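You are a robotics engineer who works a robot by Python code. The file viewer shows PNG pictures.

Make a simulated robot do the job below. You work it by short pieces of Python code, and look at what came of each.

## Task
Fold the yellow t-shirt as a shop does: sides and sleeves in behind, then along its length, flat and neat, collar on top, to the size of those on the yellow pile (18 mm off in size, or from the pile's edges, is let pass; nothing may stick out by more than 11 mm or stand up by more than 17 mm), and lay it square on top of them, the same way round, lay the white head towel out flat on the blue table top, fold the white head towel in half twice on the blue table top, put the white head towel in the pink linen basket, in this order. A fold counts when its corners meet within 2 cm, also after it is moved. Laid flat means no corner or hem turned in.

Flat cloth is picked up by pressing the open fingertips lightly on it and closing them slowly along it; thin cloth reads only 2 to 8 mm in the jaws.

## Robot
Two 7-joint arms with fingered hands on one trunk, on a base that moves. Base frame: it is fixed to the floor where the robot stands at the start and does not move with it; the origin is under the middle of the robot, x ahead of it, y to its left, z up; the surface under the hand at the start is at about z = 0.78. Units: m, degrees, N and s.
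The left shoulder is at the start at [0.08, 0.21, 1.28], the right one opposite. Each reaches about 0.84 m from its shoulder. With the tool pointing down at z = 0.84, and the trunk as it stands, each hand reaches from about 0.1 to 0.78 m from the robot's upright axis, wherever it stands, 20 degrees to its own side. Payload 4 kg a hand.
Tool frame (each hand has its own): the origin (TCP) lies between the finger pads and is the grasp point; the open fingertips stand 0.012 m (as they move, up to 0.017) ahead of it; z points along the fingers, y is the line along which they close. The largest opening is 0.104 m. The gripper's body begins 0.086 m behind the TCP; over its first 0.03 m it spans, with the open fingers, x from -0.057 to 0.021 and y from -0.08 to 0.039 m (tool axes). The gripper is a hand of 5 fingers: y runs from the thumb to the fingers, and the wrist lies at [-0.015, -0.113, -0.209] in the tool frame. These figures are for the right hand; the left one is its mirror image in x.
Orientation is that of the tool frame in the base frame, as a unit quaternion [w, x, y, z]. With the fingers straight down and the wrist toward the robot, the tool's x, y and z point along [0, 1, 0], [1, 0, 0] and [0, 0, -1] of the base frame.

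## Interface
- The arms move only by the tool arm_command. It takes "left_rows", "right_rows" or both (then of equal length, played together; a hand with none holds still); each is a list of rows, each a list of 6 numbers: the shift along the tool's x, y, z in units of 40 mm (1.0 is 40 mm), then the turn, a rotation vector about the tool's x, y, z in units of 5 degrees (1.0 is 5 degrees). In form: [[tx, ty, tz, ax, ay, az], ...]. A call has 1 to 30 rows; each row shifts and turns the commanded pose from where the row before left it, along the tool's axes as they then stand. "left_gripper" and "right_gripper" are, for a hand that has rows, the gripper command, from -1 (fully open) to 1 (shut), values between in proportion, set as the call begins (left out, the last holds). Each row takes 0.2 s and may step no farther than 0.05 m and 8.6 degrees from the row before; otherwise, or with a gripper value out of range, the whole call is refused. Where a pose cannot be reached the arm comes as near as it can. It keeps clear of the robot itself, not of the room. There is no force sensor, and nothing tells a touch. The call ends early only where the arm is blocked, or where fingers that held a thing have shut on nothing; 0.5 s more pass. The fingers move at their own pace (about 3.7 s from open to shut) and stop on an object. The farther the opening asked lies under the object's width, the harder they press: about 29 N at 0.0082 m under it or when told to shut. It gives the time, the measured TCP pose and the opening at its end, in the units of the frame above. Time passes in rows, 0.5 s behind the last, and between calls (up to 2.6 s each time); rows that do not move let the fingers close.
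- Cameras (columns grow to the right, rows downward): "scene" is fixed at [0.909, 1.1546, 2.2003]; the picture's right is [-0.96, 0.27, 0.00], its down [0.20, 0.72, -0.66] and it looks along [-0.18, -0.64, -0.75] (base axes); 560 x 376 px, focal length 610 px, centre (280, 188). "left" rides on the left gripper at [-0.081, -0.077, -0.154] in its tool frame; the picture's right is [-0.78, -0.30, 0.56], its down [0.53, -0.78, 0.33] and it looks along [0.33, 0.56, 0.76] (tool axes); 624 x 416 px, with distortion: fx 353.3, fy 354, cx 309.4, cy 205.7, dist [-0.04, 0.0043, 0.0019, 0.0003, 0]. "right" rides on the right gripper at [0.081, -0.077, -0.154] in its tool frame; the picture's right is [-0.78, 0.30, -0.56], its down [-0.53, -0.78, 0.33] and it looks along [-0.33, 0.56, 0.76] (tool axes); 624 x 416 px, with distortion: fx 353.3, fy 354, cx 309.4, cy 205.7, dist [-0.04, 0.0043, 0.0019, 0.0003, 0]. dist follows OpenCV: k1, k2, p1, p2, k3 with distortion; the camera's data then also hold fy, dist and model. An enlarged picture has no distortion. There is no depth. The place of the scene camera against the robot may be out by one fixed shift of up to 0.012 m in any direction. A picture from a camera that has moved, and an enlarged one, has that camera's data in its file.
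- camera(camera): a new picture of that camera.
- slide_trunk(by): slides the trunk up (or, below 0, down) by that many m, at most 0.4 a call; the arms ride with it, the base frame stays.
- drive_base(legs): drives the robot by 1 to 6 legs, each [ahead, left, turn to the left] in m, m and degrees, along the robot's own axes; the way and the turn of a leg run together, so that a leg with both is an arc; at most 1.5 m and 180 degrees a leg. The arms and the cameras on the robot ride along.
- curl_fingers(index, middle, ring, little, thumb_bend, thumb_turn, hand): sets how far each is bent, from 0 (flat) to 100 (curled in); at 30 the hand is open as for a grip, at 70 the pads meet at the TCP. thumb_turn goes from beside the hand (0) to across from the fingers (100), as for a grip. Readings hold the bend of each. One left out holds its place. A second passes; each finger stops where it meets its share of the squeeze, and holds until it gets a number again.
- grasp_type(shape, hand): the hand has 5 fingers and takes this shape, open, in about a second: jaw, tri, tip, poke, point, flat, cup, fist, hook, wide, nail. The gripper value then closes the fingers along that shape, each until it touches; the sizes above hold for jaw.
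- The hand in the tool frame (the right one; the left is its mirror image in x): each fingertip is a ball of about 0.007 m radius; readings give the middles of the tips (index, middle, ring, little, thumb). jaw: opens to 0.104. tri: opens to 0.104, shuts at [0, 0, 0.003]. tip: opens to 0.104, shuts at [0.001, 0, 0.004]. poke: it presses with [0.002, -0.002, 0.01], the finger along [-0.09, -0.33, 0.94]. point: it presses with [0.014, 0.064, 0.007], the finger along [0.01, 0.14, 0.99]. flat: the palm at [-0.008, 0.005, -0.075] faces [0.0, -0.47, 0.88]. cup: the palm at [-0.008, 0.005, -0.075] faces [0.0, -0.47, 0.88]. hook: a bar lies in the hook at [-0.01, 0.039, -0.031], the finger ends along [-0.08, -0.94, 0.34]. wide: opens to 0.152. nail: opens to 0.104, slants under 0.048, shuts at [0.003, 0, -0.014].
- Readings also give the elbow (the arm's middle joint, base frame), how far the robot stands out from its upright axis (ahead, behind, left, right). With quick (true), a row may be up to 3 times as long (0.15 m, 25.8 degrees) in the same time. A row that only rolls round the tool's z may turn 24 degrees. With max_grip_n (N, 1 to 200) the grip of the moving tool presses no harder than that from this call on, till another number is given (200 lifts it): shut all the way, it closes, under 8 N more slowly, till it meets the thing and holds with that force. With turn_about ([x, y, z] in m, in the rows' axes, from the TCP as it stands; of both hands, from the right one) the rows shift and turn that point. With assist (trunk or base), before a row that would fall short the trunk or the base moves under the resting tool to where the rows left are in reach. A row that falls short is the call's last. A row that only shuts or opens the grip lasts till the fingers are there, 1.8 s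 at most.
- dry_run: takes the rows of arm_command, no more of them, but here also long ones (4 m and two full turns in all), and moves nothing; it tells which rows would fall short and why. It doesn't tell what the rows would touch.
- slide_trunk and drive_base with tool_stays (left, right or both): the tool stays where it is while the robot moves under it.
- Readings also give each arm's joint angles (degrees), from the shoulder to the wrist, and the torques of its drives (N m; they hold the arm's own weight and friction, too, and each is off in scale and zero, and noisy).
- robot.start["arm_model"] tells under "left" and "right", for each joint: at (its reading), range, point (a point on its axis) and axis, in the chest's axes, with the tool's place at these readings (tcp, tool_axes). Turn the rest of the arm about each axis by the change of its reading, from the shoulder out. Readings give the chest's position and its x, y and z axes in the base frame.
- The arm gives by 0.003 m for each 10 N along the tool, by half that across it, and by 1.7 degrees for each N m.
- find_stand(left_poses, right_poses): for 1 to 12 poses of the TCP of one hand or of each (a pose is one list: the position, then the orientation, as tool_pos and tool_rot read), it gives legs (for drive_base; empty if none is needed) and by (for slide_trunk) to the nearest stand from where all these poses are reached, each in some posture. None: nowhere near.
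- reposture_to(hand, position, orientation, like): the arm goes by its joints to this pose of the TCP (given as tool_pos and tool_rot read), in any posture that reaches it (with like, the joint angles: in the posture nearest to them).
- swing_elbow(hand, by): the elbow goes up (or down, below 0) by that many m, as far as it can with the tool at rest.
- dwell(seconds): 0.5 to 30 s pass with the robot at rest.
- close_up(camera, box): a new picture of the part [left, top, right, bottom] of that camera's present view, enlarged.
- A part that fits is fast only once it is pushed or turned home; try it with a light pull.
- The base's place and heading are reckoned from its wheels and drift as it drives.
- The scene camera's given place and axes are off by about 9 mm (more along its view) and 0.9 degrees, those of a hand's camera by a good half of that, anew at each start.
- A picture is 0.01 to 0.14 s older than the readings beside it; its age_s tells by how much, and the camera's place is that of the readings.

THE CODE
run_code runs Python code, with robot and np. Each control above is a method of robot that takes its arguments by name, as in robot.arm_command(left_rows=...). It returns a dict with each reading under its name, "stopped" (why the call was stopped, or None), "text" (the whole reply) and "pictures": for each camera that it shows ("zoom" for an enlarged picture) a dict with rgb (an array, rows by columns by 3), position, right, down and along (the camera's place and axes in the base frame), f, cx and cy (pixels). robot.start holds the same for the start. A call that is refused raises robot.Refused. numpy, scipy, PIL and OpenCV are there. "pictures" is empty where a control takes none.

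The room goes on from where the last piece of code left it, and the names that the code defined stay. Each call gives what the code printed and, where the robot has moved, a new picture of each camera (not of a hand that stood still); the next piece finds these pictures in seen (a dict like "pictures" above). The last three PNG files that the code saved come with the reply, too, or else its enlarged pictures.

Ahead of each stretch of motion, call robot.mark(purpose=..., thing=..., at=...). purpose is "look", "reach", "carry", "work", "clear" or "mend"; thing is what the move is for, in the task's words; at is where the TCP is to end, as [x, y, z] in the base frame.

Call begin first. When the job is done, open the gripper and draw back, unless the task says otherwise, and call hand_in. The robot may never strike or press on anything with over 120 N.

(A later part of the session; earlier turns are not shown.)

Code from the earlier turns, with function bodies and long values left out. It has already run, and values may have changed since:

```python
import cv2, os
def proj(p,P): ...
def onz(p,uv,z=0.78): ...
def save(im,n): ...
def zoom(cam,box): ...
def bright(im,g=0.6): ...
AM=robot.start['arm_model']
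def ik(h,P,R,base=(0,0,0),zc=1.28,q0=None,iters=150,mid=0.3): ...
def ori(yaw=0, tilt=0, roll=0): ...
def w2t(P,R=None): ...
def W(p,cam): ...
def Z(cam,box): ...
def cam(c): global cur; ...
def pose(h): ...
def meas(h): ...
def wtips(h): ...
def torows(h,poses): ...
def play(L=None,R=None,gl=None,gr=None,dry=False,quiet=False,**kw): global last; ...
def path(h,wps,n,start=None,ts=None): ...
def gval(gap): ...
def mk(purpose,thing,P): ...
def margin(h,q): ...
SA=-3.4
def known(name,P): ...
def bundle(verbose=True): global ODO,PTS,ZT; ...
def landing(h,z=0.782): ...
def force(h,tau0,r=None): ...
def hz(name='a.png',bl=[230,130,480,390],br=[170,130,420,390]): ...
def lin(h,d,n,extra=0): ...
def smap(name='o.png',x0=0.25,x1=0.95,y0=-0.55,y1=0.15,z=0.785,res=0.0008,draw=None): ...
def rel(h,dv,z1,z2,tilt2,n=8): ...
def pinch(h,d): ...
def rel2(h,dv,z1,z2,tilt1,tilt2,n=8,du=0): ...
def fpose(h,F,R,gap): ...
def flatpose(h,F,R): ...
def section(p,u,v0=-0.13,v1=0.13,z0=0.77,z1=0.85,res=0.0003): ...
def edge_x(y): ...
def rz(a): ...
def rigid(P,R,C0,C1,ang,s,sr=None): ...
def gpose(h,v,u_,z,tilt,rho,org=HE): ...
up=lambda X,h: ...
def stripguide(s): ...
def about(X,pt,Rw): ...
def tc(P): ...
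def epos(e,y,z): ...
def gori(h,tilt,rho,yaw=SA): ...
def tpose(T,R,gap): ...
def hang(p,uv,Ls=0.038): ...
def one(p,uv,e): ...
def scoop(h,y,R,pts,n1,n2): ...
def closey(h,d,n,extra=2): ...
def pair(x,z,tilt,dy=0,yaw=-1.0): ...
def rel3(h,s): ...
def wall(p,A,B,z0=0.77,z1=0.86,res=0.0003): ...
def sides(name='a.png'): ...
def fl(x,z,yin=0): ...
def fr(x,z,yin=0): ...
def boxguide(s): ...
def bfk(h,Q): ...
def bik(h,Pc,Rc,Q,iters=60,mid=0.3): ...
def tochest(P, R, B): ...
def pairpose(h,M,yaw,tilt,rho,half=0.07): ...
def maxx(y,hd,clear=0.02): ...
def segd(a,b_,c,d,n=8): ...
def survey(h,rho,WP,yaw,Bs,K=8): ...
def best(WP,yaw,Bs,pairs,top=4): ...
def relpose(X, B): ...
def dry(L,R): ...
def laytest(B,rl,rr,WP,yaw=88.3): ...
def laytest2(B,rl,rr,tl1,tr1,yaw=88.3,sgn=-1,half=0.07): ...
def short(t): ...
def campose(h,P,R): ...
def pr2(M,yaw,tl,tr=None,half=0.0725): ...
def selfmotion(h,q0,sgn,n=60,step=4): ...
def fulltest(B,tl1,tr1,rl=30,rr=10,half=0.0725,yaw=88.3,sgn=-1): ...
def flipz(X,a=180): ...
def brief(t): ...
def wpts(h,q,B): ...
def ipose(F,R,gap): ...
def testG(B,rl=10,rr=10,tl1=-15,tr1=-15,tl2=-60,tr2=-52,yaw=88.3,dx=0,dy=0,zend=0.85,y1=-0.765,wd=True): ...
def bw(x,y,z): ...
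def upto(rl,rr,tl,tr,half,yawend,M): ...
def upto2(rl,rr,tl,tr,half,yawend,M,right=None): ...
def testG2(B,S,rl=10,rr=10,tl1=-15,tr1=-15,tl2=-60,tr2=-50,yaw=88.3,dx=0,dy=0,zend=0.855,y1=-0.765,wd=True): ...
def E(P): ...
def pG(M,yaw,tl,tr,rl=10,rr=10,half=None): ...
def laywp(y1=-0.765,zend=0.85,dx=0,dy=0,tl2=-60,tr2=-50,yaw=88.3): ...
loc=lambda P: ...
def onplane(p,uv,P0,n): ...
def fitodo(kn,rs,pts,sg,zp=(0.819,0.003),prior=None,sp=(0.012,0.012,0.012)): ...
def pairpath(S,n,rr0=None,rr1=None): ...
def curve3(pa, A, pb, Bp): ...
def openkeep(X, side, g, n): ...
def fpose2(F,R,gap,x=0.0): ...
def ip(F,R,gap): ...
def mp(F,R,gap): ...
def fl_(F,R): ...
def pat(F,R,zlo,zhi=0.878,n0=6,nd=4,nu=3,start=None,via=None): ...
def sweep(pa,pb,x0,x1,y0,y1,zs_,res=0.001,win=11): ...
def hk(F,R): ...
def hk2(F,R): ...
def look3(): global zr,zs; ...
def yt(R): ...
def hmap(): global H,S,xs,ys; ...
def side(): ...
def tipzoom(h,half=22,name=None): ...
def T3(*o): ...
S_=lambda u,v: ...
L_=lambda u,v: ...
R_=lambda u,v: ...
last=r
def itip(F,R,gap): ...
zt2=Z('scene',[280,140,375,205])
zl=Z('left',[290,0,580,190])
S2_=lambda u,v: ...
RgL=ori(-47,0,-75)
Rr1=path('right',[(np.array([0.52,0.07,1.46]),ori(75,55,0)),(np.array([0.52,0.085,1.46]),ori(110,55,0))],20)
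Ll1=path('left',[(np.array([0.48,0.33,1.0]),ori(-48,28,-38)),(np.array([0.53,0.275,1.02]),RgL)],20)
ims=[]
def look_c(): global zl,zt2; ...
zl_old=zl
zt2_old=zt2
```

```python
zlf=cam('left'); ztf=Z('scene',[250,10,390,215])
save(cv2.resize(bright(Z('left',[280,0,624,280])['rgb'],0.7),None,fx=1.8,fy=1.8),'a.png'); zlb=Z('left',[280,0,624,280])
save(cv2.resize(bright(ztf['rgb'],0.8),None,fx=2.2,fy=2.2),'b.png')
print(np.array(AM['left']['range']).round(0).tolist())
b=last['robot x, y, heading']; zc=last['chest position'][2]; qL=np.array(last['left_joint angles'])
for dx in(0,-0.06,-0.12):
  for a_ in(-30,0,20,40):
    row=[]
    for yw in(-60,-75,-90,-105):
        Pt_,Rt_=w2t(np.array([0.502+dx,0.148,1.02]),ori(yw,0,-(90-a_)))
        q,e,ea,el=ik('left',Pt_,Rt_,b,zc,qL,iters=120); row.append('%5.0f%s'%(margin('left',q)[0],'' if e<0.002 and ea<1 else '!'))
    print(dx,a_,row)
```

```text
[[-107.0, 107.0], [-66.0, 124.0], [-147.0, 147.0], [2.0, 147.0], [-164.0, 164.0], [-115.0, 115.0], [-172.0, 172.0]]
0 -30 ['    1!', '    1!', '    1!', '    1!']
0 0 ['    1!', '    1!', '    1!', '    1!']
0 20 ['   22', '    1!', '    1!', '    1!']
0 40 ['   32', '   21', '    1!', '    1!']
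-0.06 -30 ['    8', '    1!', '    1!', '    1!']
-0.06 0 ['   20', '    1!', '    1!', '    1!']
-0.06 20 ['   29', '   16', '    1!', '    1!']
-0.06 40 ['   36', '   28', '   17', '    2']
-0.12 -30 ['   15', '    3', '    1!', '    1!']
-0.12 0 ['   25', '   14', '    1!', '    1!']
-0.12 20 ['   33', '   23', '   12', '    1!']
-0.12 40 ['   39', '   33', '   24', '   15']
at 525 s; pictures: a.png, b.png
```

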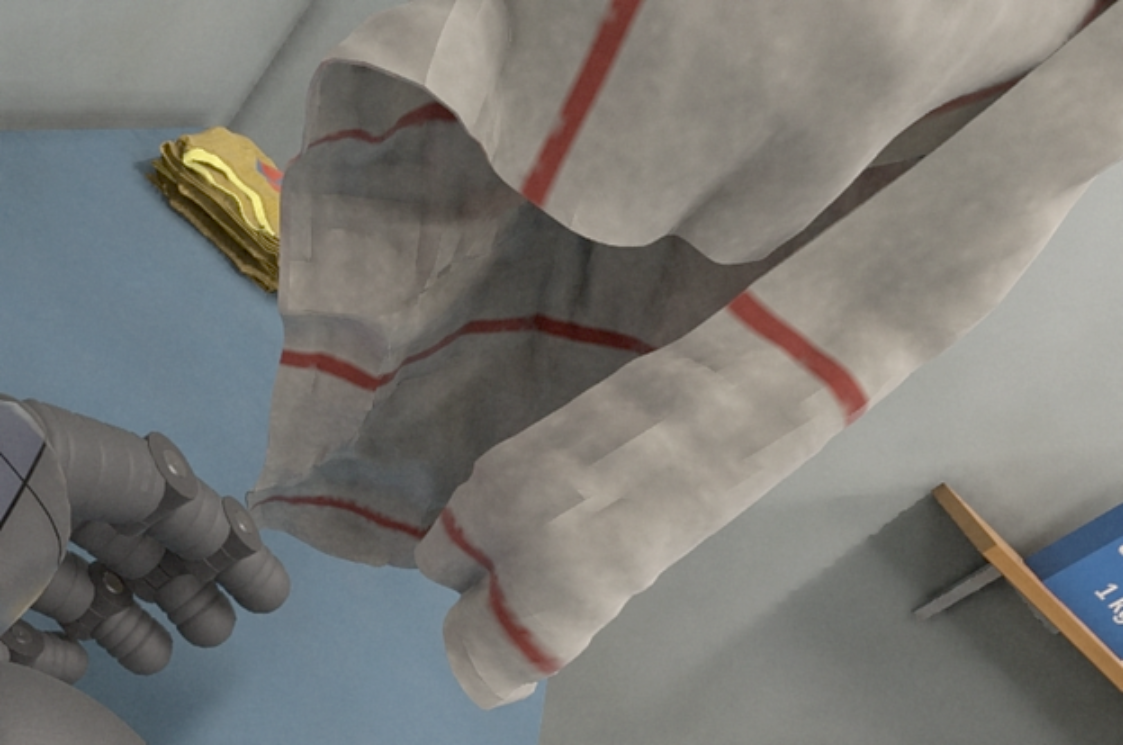

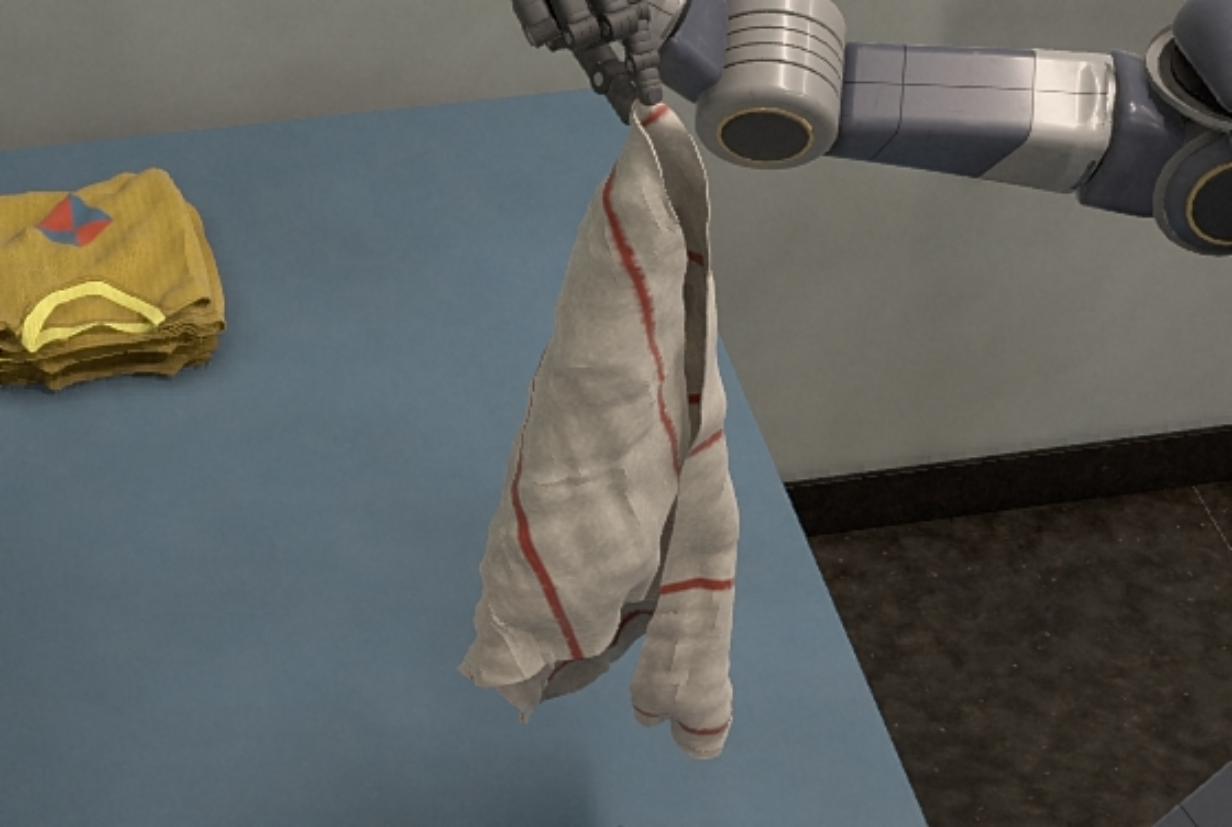

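```python
LB=lambda u,v:(zlb,(u/1.8,v/1.8)); SB=lambda u,v:(ztf,(u/2.2,v/2.2))
print('wing stripe',T3(LB(535,200),SB(577,657)))
print('wing corner',T3(LB(740,263),SB(640,600)))
print('wing tip',T3(LB(325,60),SB(462,672)))
print('diag',T3(LB(250,500),SB(523,720)))
print('s4',T3(LB(738,297),SB(660,588)))
for z_ in(1.05,1.0,0.95): print(onz(zlb,(280/1.8,357/1.8),z_).round(3))
RgL=ori(-80,12,-55); Pg=np.array([0.501,0.150,1.022])-RgL.apply([0,0,0.004])
print(RgL.as_matrix().T.round(2))
A=path('left',[(Pg+RgL.apply([0,-0.05,-0.075]),ori(-68,8,-61)),(Pg+RgL.apply([0,0,-0.045]),RgL)],10); A2=path('left',[(Pg,RgL)],6,start=A[-1])
print(dry(A+A2,None)[:300]); print([a[0].round(3) for a in A[::3]])
```

```text
wing stripe (array([0.5644, 0.1699, 1.1156]), array([0.6, 0.6]))
wing corner (array([0.5168, 0.1525, 1.1366]), array([3.4, 3.4]))
wing tip (array([0.6313, 0.1512, 1.1019]), array([1.9, 1.9]))
diag (array([0.5607, 0.0509, 0.9291]), array([0., 0.]))
s4 (array([0.5034, 0.1399, 1.131 ]), array([0.3, 0.3]))
[0.585 0.196 1.05 ]
[0.592 0.072 1.   ]
[ 0.598 -0.053  0.95 ]
[[ 0.59 -0.07 -0.8 ]
 [ 0.17 -0.96  0.21]
 [-0.79 -0.26 -0.56]]
left hand would fall short: row 5, 6, 7, 8, 10 (row 5: joint 4 at its end (1 is at the shoulder); short by 0.005 m and 2.0 degrees; another posture of the arm reaches the last pose; with assist the robot looks for a place from which the rows are in reach)
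[array([0.534, 0.271, 1.025]), array([0.551, 0.244, 1.05 ]), array([0.552, 0.199, 1.055]), array([0.54 , 0.163, 1.049])]
at 525 s; pictures: scene
```

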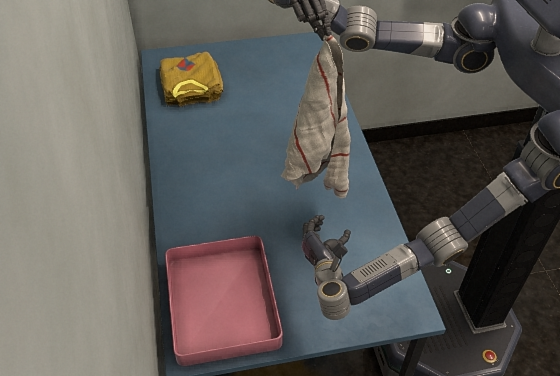

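```python
RgL=ori(-78,10,-74)
Rr1=path('right',[(np.array([0.39,0.085,1.46]),ori(122,55,0))],16)
Ll1=path('left',[(np.array([0.435,0.215,1.02]),RgL)],16)
ex=path('left',[(np.array([0.41,0.155,1.02]),RgL),(np.array([0.36,0.14,1.02]),RgL)],6,start=Ll1[-1])
t_=dry(Ll1+ex,Rr1+[Rr1[-1]]*6); print(t_[:400])
if brief(t_)=='OK':
    mk('reach','white head towel',Ll1[-1][0])
    r=robot.grasp_type(shape='tip',hand='left'); last=r
    r=play(Ll1,Rr1,gl=gval(0.05))
```

```text
every row is in reach
t 529.6 stopped None base [0.0043, 0.2094, -2.2] chest z 1.2791
left [0.4358 0.2142 1.0194] err mm [ 0.8 -0.8 -0.6] deg 0.3 gap 0.0497 q [8, 53, -35, 31, 105, -115, -33] elb [0.32 0.45 1.08]
right [0.3893 0.0845 1.4588] err mm [-0.7 -0.5 -1.2] deg 0.4 gap 0.0 q [21, 87, -20, 60, 146, -104, -35] elb [ 0.35 -0.13  1.24]
at 530 s; pictures: scene, right, left
```

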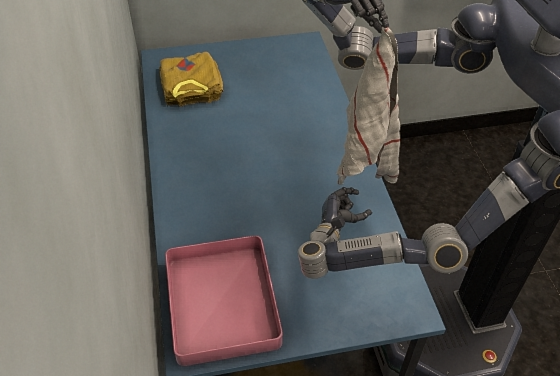

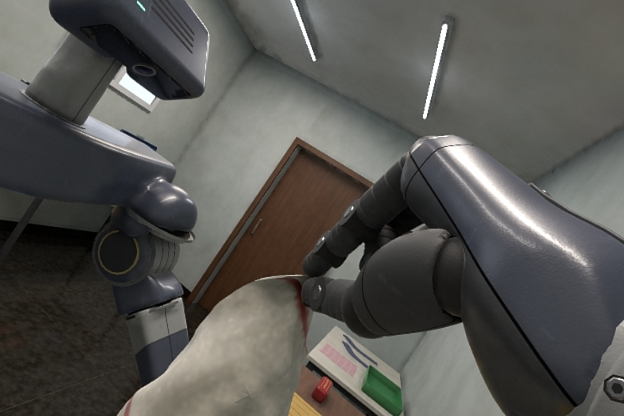

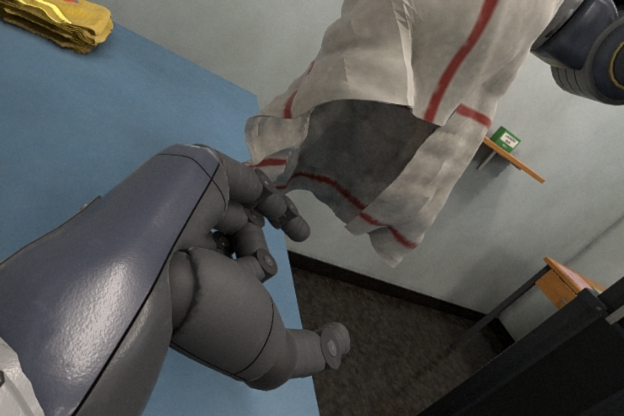

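```python
def look_c(bl=(320,170,470,290),bs=(350,145,415,200)):
    global zl,zt2
    zl=Z('left',bl); zt2=Z('scene',bs)
    save(cv2.resize(bright(zl['rgb'],0.7),None,fx=2,fy=2,interpolation=cv2.INTER_CUBIC),'c.png'); save(cv2.resize(bright(zt2['rgb'],0.8),None,fx=2,fy=2,interpolation=cv2.INTER_CUBIC),'b.png')
look_c()
```

```text
at 532 s; pictures: c.png, b.png
```

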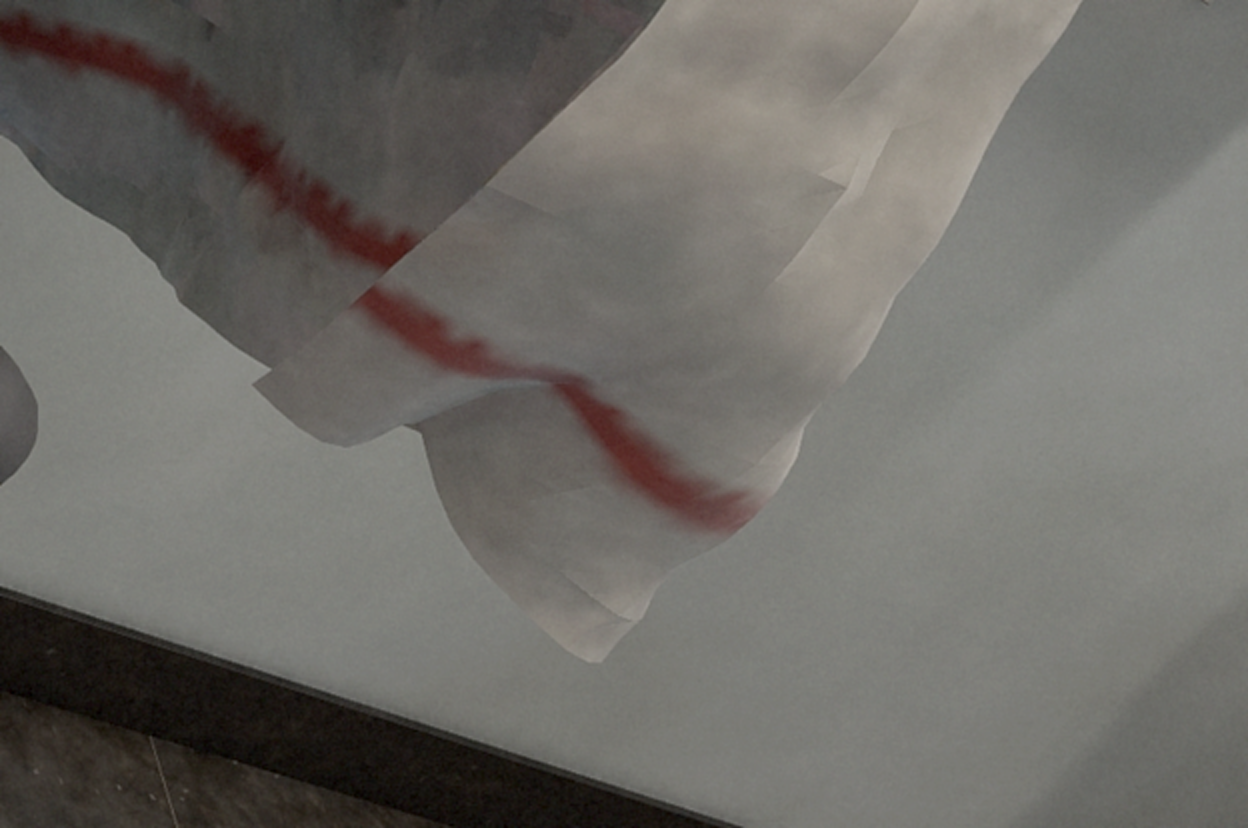

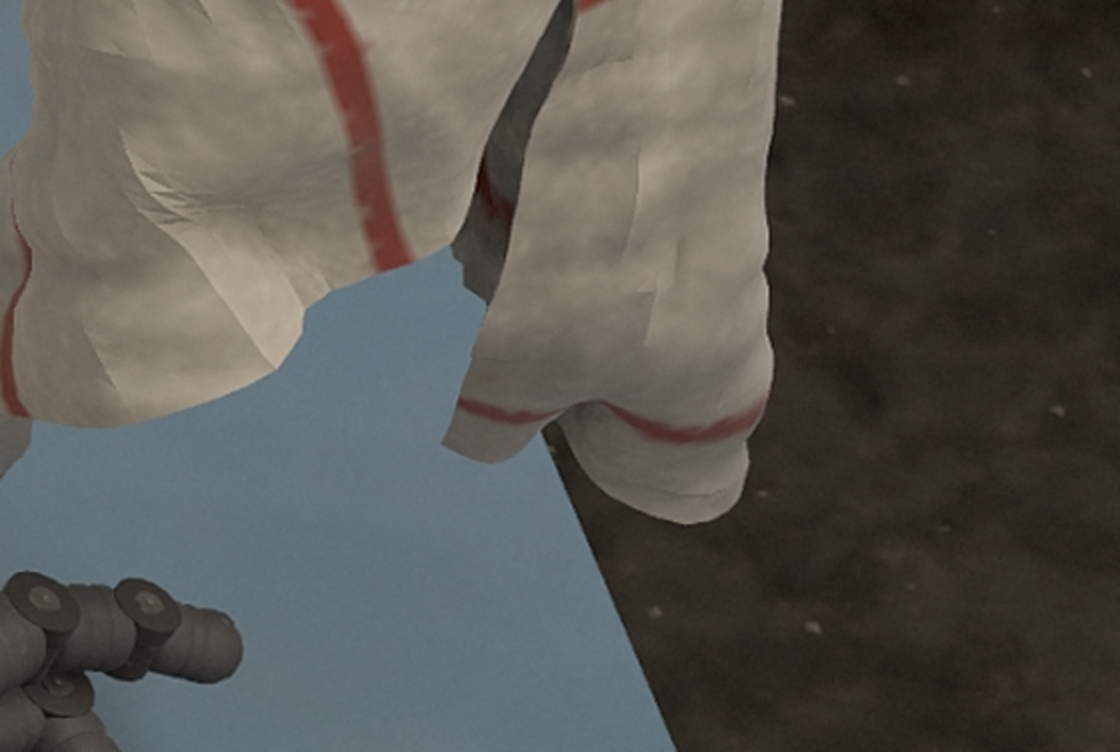

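```python
print('corner',T3(L_(253,384),S2_(442,444)))
print('s5',T3(L_(362,297),S2_(459,403)))
print('crease',T3(L_(487,186),S2_(473,355)))
print('dimple',T3(L_(560,378),S2_(590,401)))
print(curve3(zl,[np.array(u)/2 for u in[(410,325),(460,355),(510,372),(620,440),(670,490),(725,515)]],zt2,np.array([(459,403),(490,413),(520,418),(550,415),(590,401),(620,412),(660,432),(700,435),(740,423),(765,405)])/2))
print(curve3(zl,[np.array(u)/2 for u in[(300,425),(345,446),(400,428)]],zt2,np.array([(442,444),(470,458),(497,463),(515,455),(540,430)])/2))
print(wtips('left')[[0,4]].round(4), proj(zt2,wtips('left')[0])*2)
zl_old=zl; zt2_old=zt2; look_c(); print(np.abs(zl['rgb'].astype(int)-zl_old['rgb']).mean())
```

```text
corner (array([0.3689, 0.1275, 1.0041]), array([1.2, 1.2]))
s5 (array([0.371 , 0.1355, 1.0247]), array([1.2, 1.2]))
crease (array([0.3739, 0.1433, 1.0468]), array([1.1, 1.1]))
dimple (array([0.3478, 0.1447, 1.0289]), array([1.3, 1.3]))
[(array([0.369 , 0.1409, 1.0272]), 0.0), (array([0.364 , 0.1451, 1.0281]), 0.0), (array([0.3597, 0.1484, 1.0302]), 0.0), (array([0.3417, 0.1508, 1.0284]), 0.0), (array([0.336 , 0.1563, 1.0276]), 0.0), (array([0.3305, 0.1599, 1.029 ]), 0.0)]
[(array([0.3657, 0.1337, 1.0055]), 0.0), (array([0.3625, 0.1386, 1.0078]), 0.0), (array([0.3662, 0.1477, 1.018 ]), 0.0)]
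[[0.4385 0.1824 1.0243]
 [0.4269 0.2446 1.0123]] [207.78269598 637.11707118]
2.524713293282134
at 532 s; pictures: c.png, b.png
```

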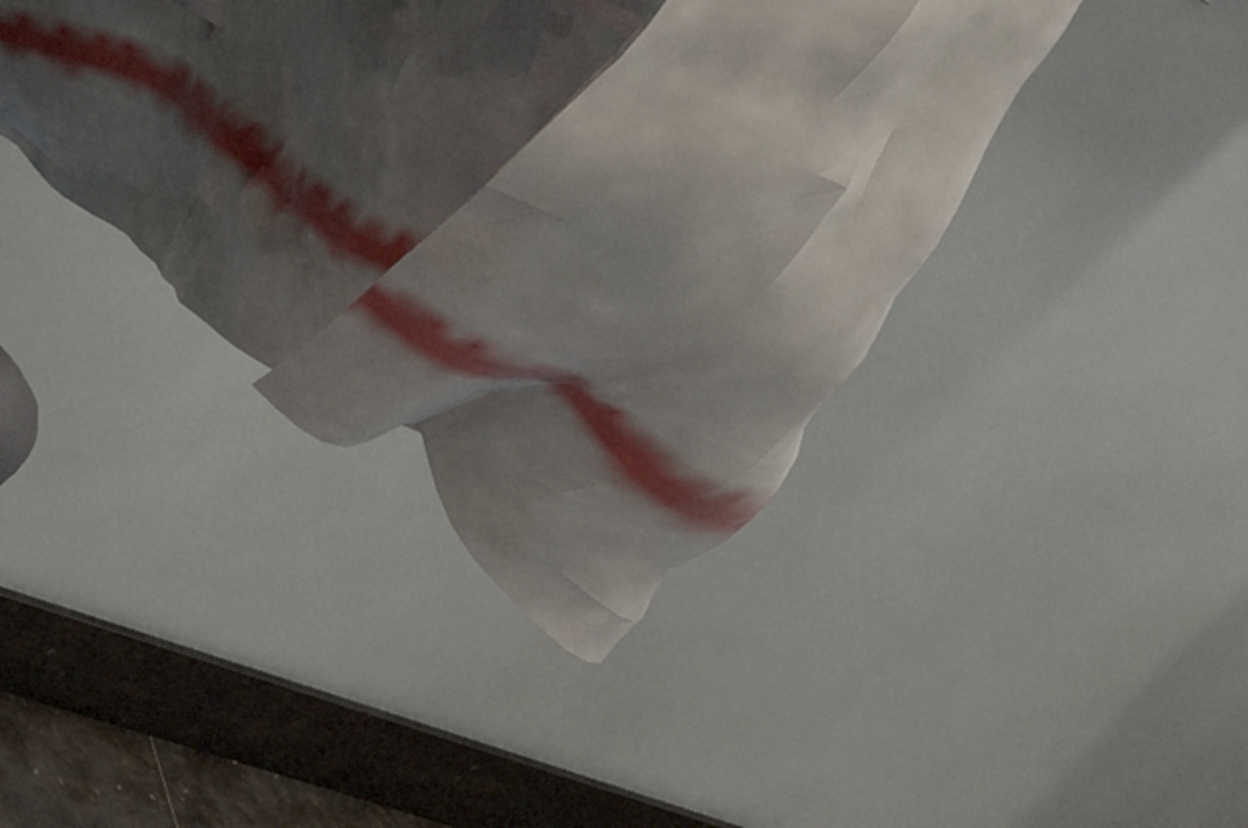

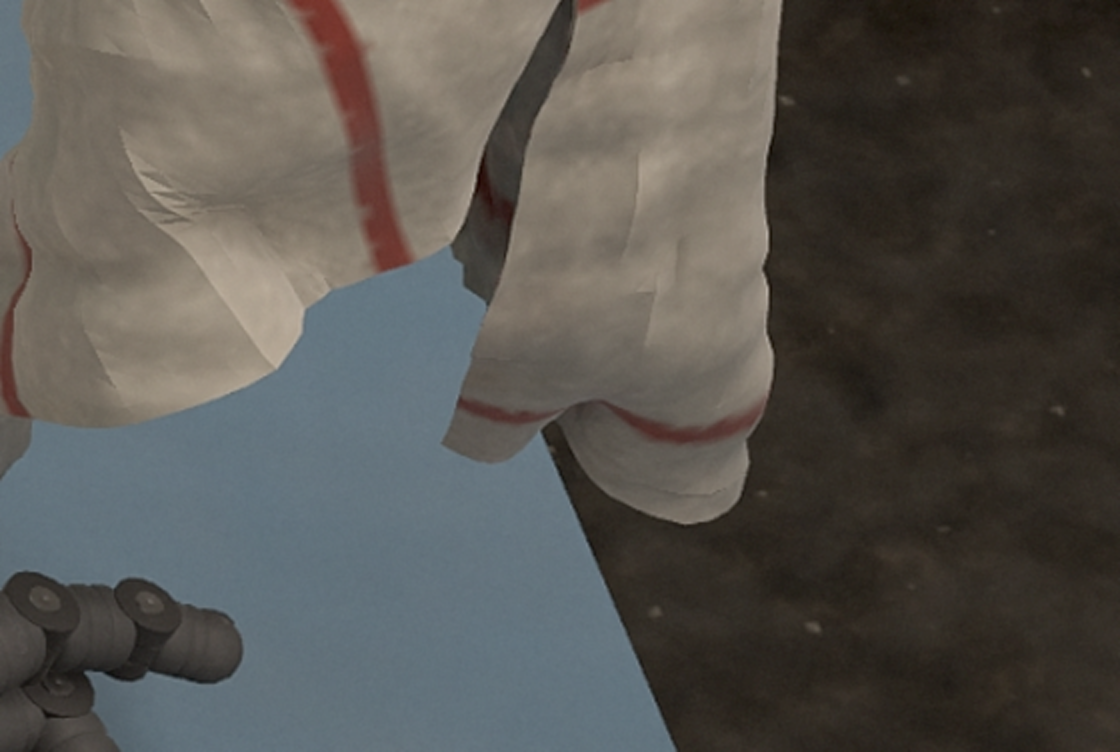

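```python
RgL=ori(-84,12,-72); Pc_=np.array([0.359,0.143,1.023]); Pg=Pc_-RgL.apply([0,0,0.004])
A=path('left',[(Pg+RgL.apply([0,-0.018,-0.058]),ori(-80,11,-73)),(Pg+RgL.apply([0,0,-0.028]),RgL),(Pg,RgL)],11)
t_=dry(A,None); print(t_[:300])
if brief(t_)=='OK':
    mk('reach','white head towel',Pg)
    r=play(A,None); print(wtips('left')[[0,4]].round(4))
    look_c((240,190,420,370),(350,145,415,200))
```

```text
every row is in reach
t 534.5 stopped None base [0.0043, 0.2094, -2.2] chest z 1.2791
left [0.3634 0.1422 1.0234] err mm [ 0.6 -1.4 -0.8] deg 0.2 gap 0.0497 q [3, 42, -35, 51, 104, -108, -25] elb [0.28 0.42 1.04]
[[0.3629 0.1104 1.0291]
 [0.3577 0.1731 1.0154]]
at 535 s; pictures: scene, left, c.png, b.png
```

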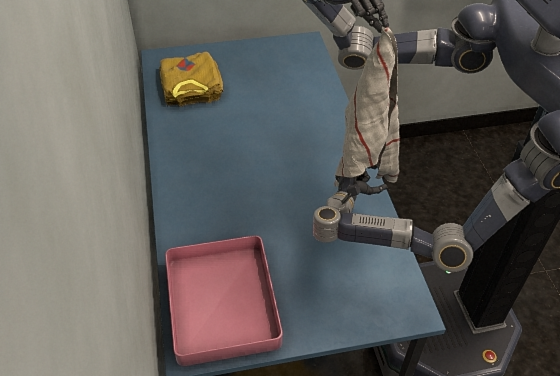

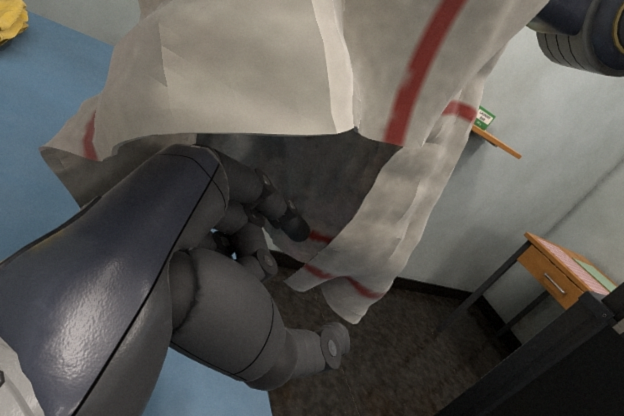

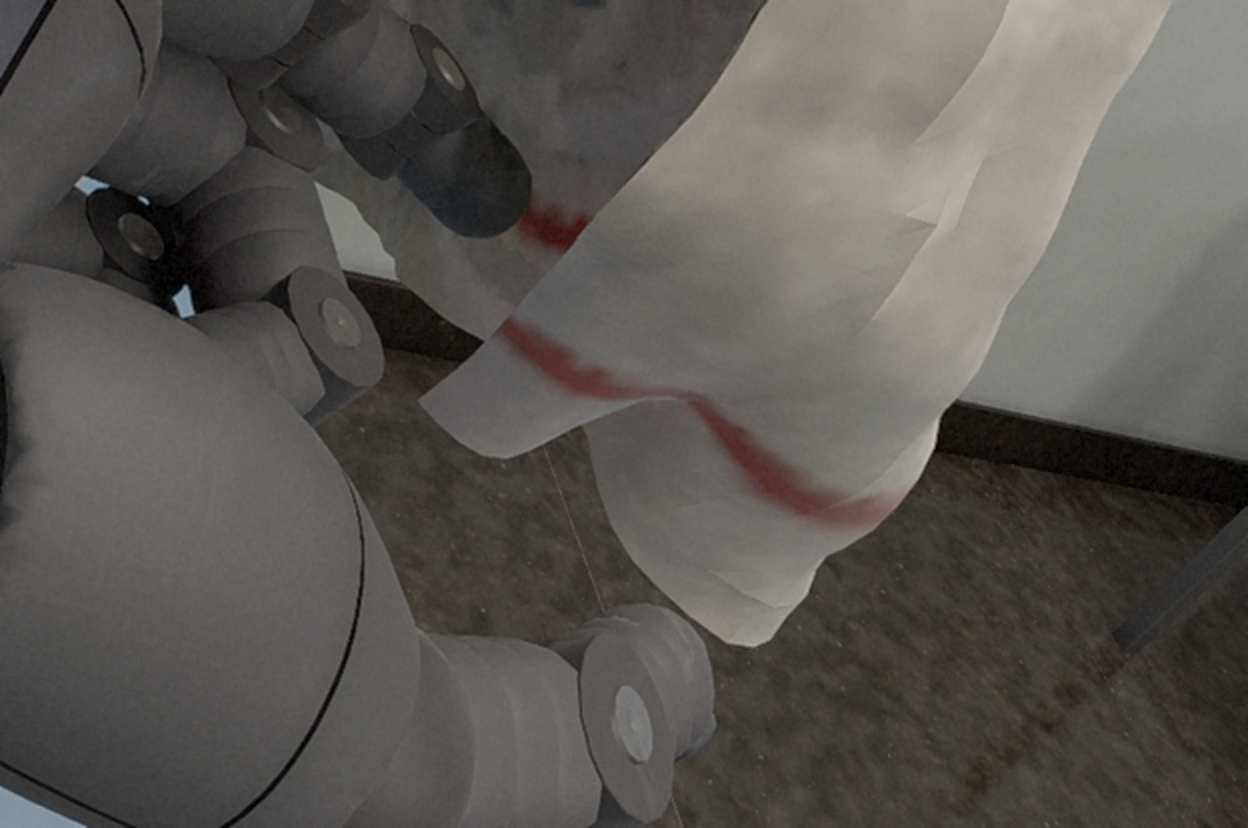

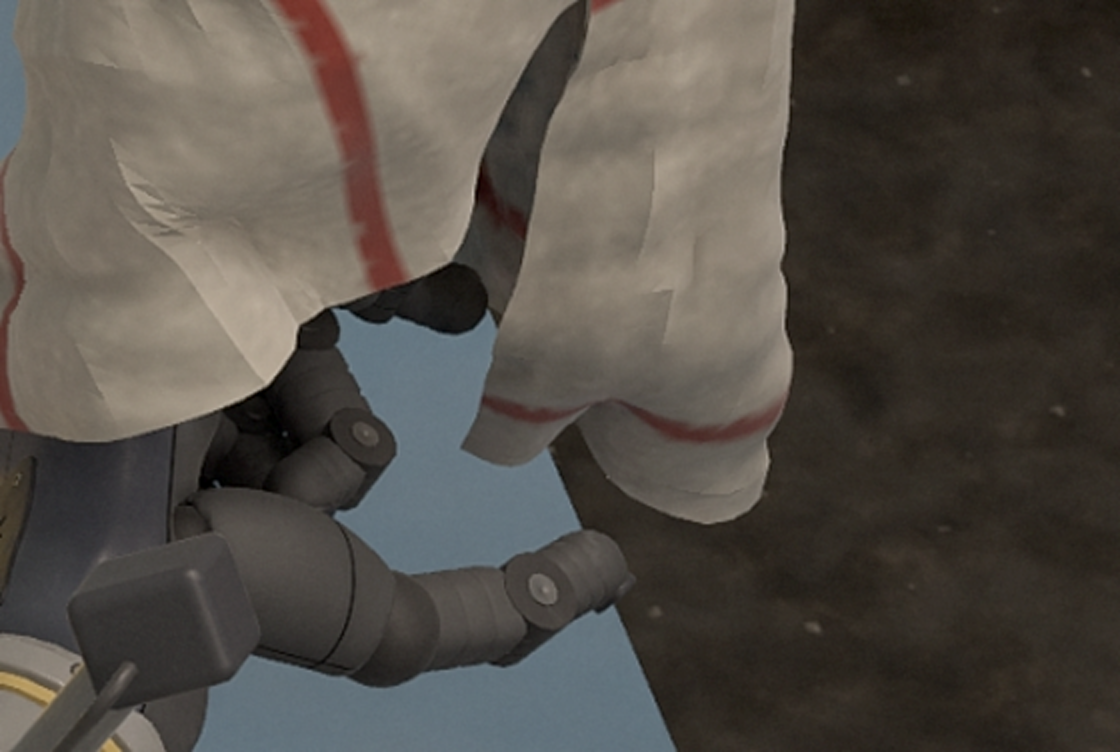

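```python
P,R=meas('left')
for nm,a,b_ in[('corner',(418,401),(461,448)),('s5',(505,327),(482,404)),('dimple',(690,397),(612,400))]:
    X,e=T3(L_(*a),S2_(*b_)); print(nm,X,e,'tool mm',(R.inv().apply(X-P)*1000).round(1))
zl_old=zl; look_c((240,190,420,370),(350,145,415,200)); print(np.abs(zl['rgb'].astype(int)-zl_old['rgb']).mean())
```

```text
corner [0.3663 0.1303 1.0067] [2. 2.] tool mm [18.4  8.5  4.3]
s5 [0.3676 0.1374 1.0271] [2.2 2.2] tool mm [-1.3  5.9 -4.3]
dimple [0.3418 0.1428 1.0263] [1.4 1.4] tool mm [-9.9 -2.3 19.3]
6.980255687683224
at 538 s; pictures: c.png, b.png
```

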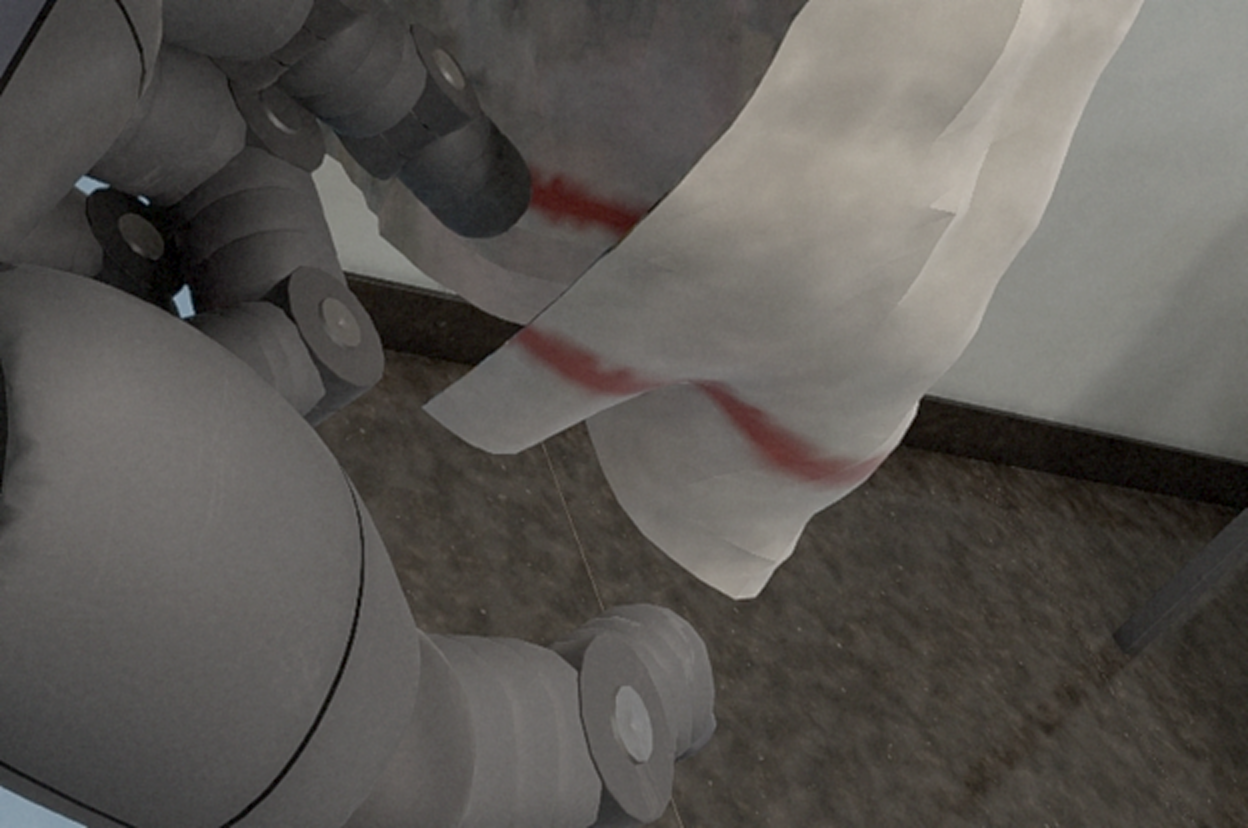

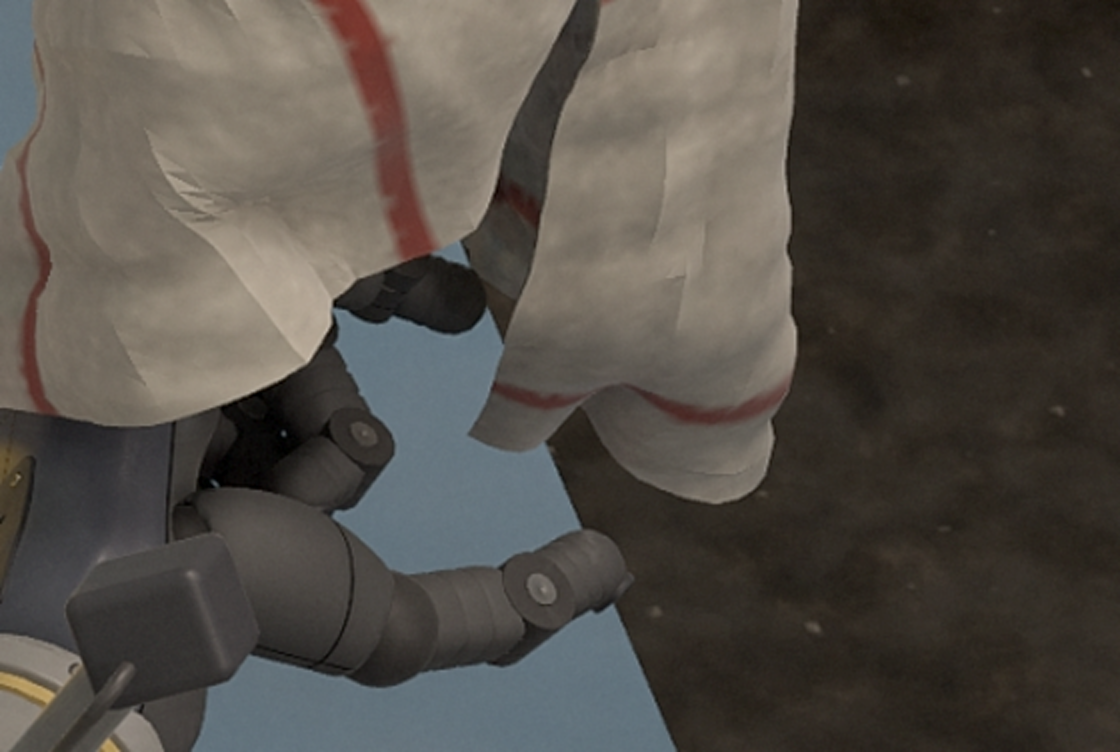

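```python
P,R=pose('left'); X=(P+R.apply([0.001,0.003,0.0135]),R)
A=path('left',[X],3); A+=[A[-1]]*8
mk('reach','white head towel',X[0])
r=play(A,None,gl=1.0); print(r['left_fingertips'])
look_c((240,190,420,370),(350,145,415,200))
```

```text
t 540.2 stopped None base [0.0043, 0.2094, -2.2] chest z 1.2796
left [0.3514 0.1366 1.0192] err mm [ 0.7 -1.7 -0.6] deg 0.2 gap 0.0 q [4, 40, -37, 53, 105, -106, -25] elb [0.27 0.43 1.04]
[[-0.0019, 0.0048, 0.0036], [0.0084, -0.0043, -0.0503], [0.0252, -0.0073, -0.0579], [0.0361, -0.0081, -0.064], [-0.0001, -0.0085, 0.0034]]
at 540 s; pictures: scene, left, c.png, b.png
```

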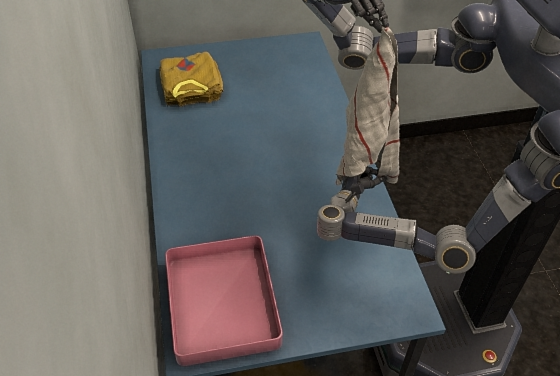

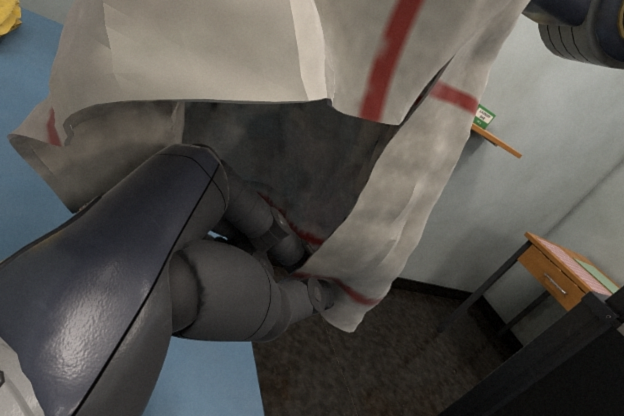

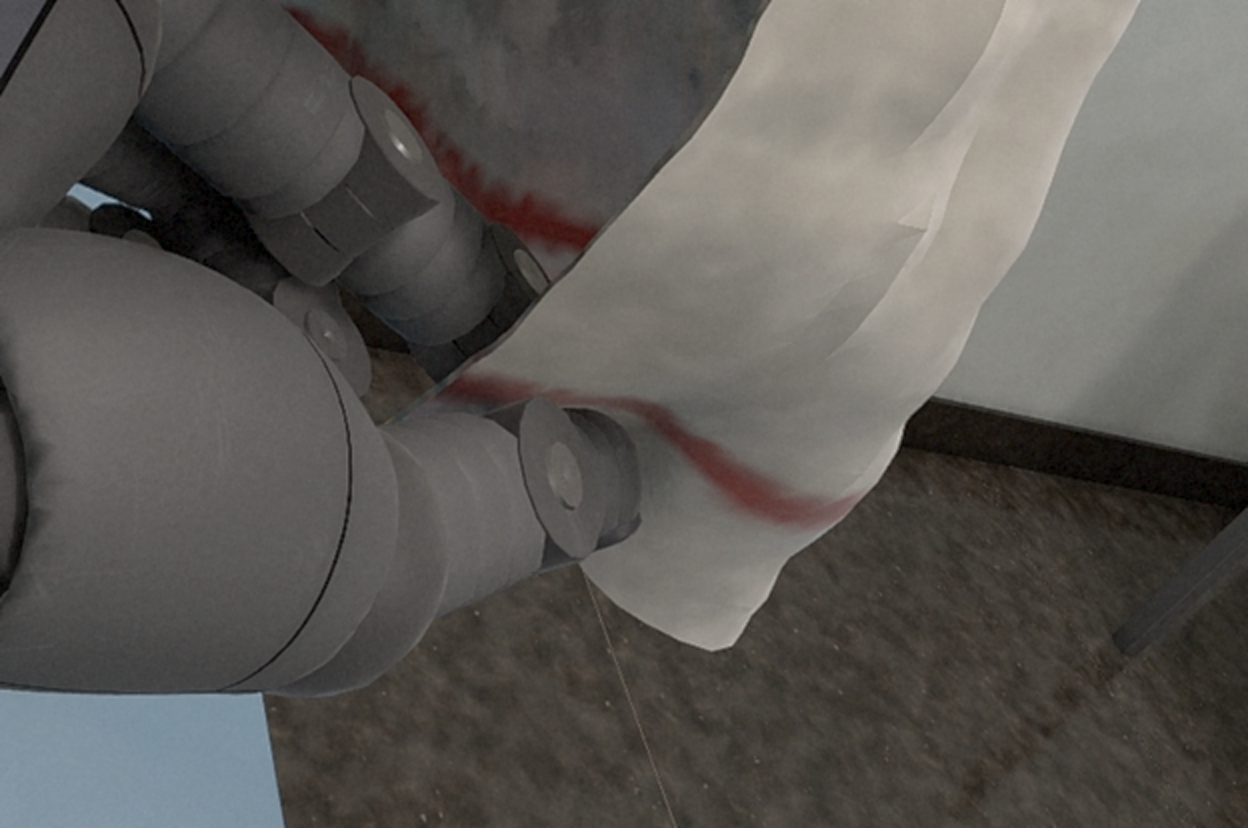

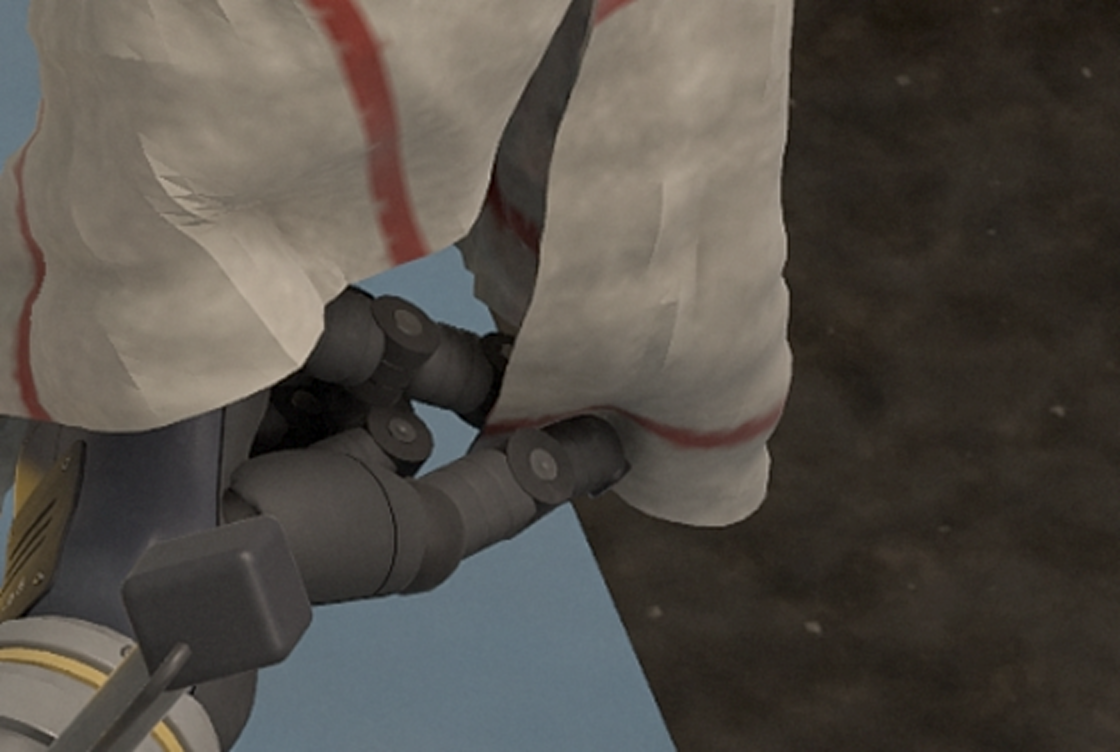

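```python
uy=rz(SA).apply([0,1,0]); ux=rz(SA).apply([1,0,0])
M=np.array([0.55,0.19,1.19]); HALF=0.225
RL_=ori(SA-5,55,0); RR_=ori(SA+42,52,0)
Ll1=path('left',[(np.array([0.42,0.30,1.07]),ori(-48,35,-45)),(M+HALF*uy,RL_)],22,ts=np.array([0,0.48,1]))
Rr1=path('right',[(np.array([0.47,0.015,1.39]),ori(82,54,0)),(M-HALF*uy,RR_)],22,ts=np.array([0,0.48,1]))
print([round(float(np.linalg.norm(a[0]-b_[0])),3) for a,b_ in zip(Ll1,Rr1)])
t_=dry(Ll1,Rr1); print(t_[:300])
if brief(t_)=='OK':
    mk('work','white head towel',Ll1[-1][0]); r=play(Ll1,Rr1)
```

```text
[0.445, 0.445, 0.444, 0.443, 0.442, 0.44, 0.438, 0.436, 0.434, 0.432, 0.431, 0.429, 0.426, 0.424, 0.423, 0.423, 0.425, 0.429, 0.434, 0.44, 0.445, 0.45]
every row is in reach
Traceback (most recent call last):
  File "code269", line 9, in <module>
    mk('work','white head towel',Ll1[-1][0]); r=play(Ll1,Rr1)
                                                ~~~~^^^^^^^^^
  File "code10", line 55, in play
    r=robot.arm_command(**a,**kw); last=r
Refused: row 12 steps farther than a row can; nothing moved
at 540 s; pictures: scene
```

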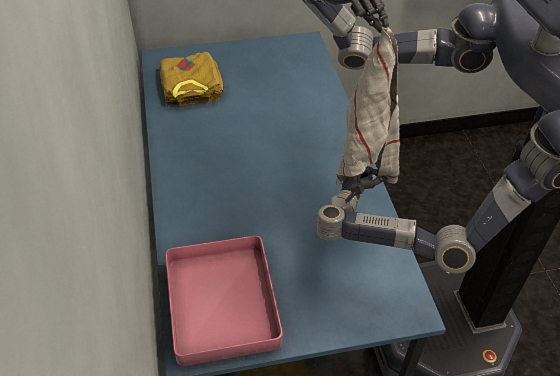

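```python
Ll1=path('left',[(np.array([0.42,0.30,1.07]),ori(-48,35,-45)),(M+HALF*uy,RL_)],26,ts=np.array([0,0.48,1]))
Rr1=path('right',[(np.array([0.47,0.015,1.39]),ori(82,54,0)),(M-HALF*uy,RR_)],26,ts=np.array([0,0.48,1]))
print(np.abs(np.linalg.norm(np.array(torows('left',Ll1)[0])[:,3:],axis=1)).max()*5)
mk('work','white head towel',Ll1[-1][0]); r=play(Ll1,Rr1)
zt=Z('scene',[230,40,420,290]); save(cv2.resize(bright(zt['rgb'],0.8),None,fx=2.2,fy=2.2),'b.png')
```

```text
7.857630700546398
t 546.9 stopped None base [0.0043, 0.2094, -2.2] chest z 1.2793
left [0.5634 0.4134 1.19  ] err mm [ 0.1 -1.2  0. ] deg 0.4 gap 0.0 q [34, 15, -20, 123, 29, -46, -15] elb [0.14 0.45 0.98]
right [ 0.5368 -0.0353  1.1897] err mm [ 0.2 -0.7 -0.3] deg 0.3 gap 0.0 q [55, 34, -32, 104, 86, -64, -42] elb [ 0.15 -0.14  1.02]
at 547 s; pictures: scene, right, left, b.png
```

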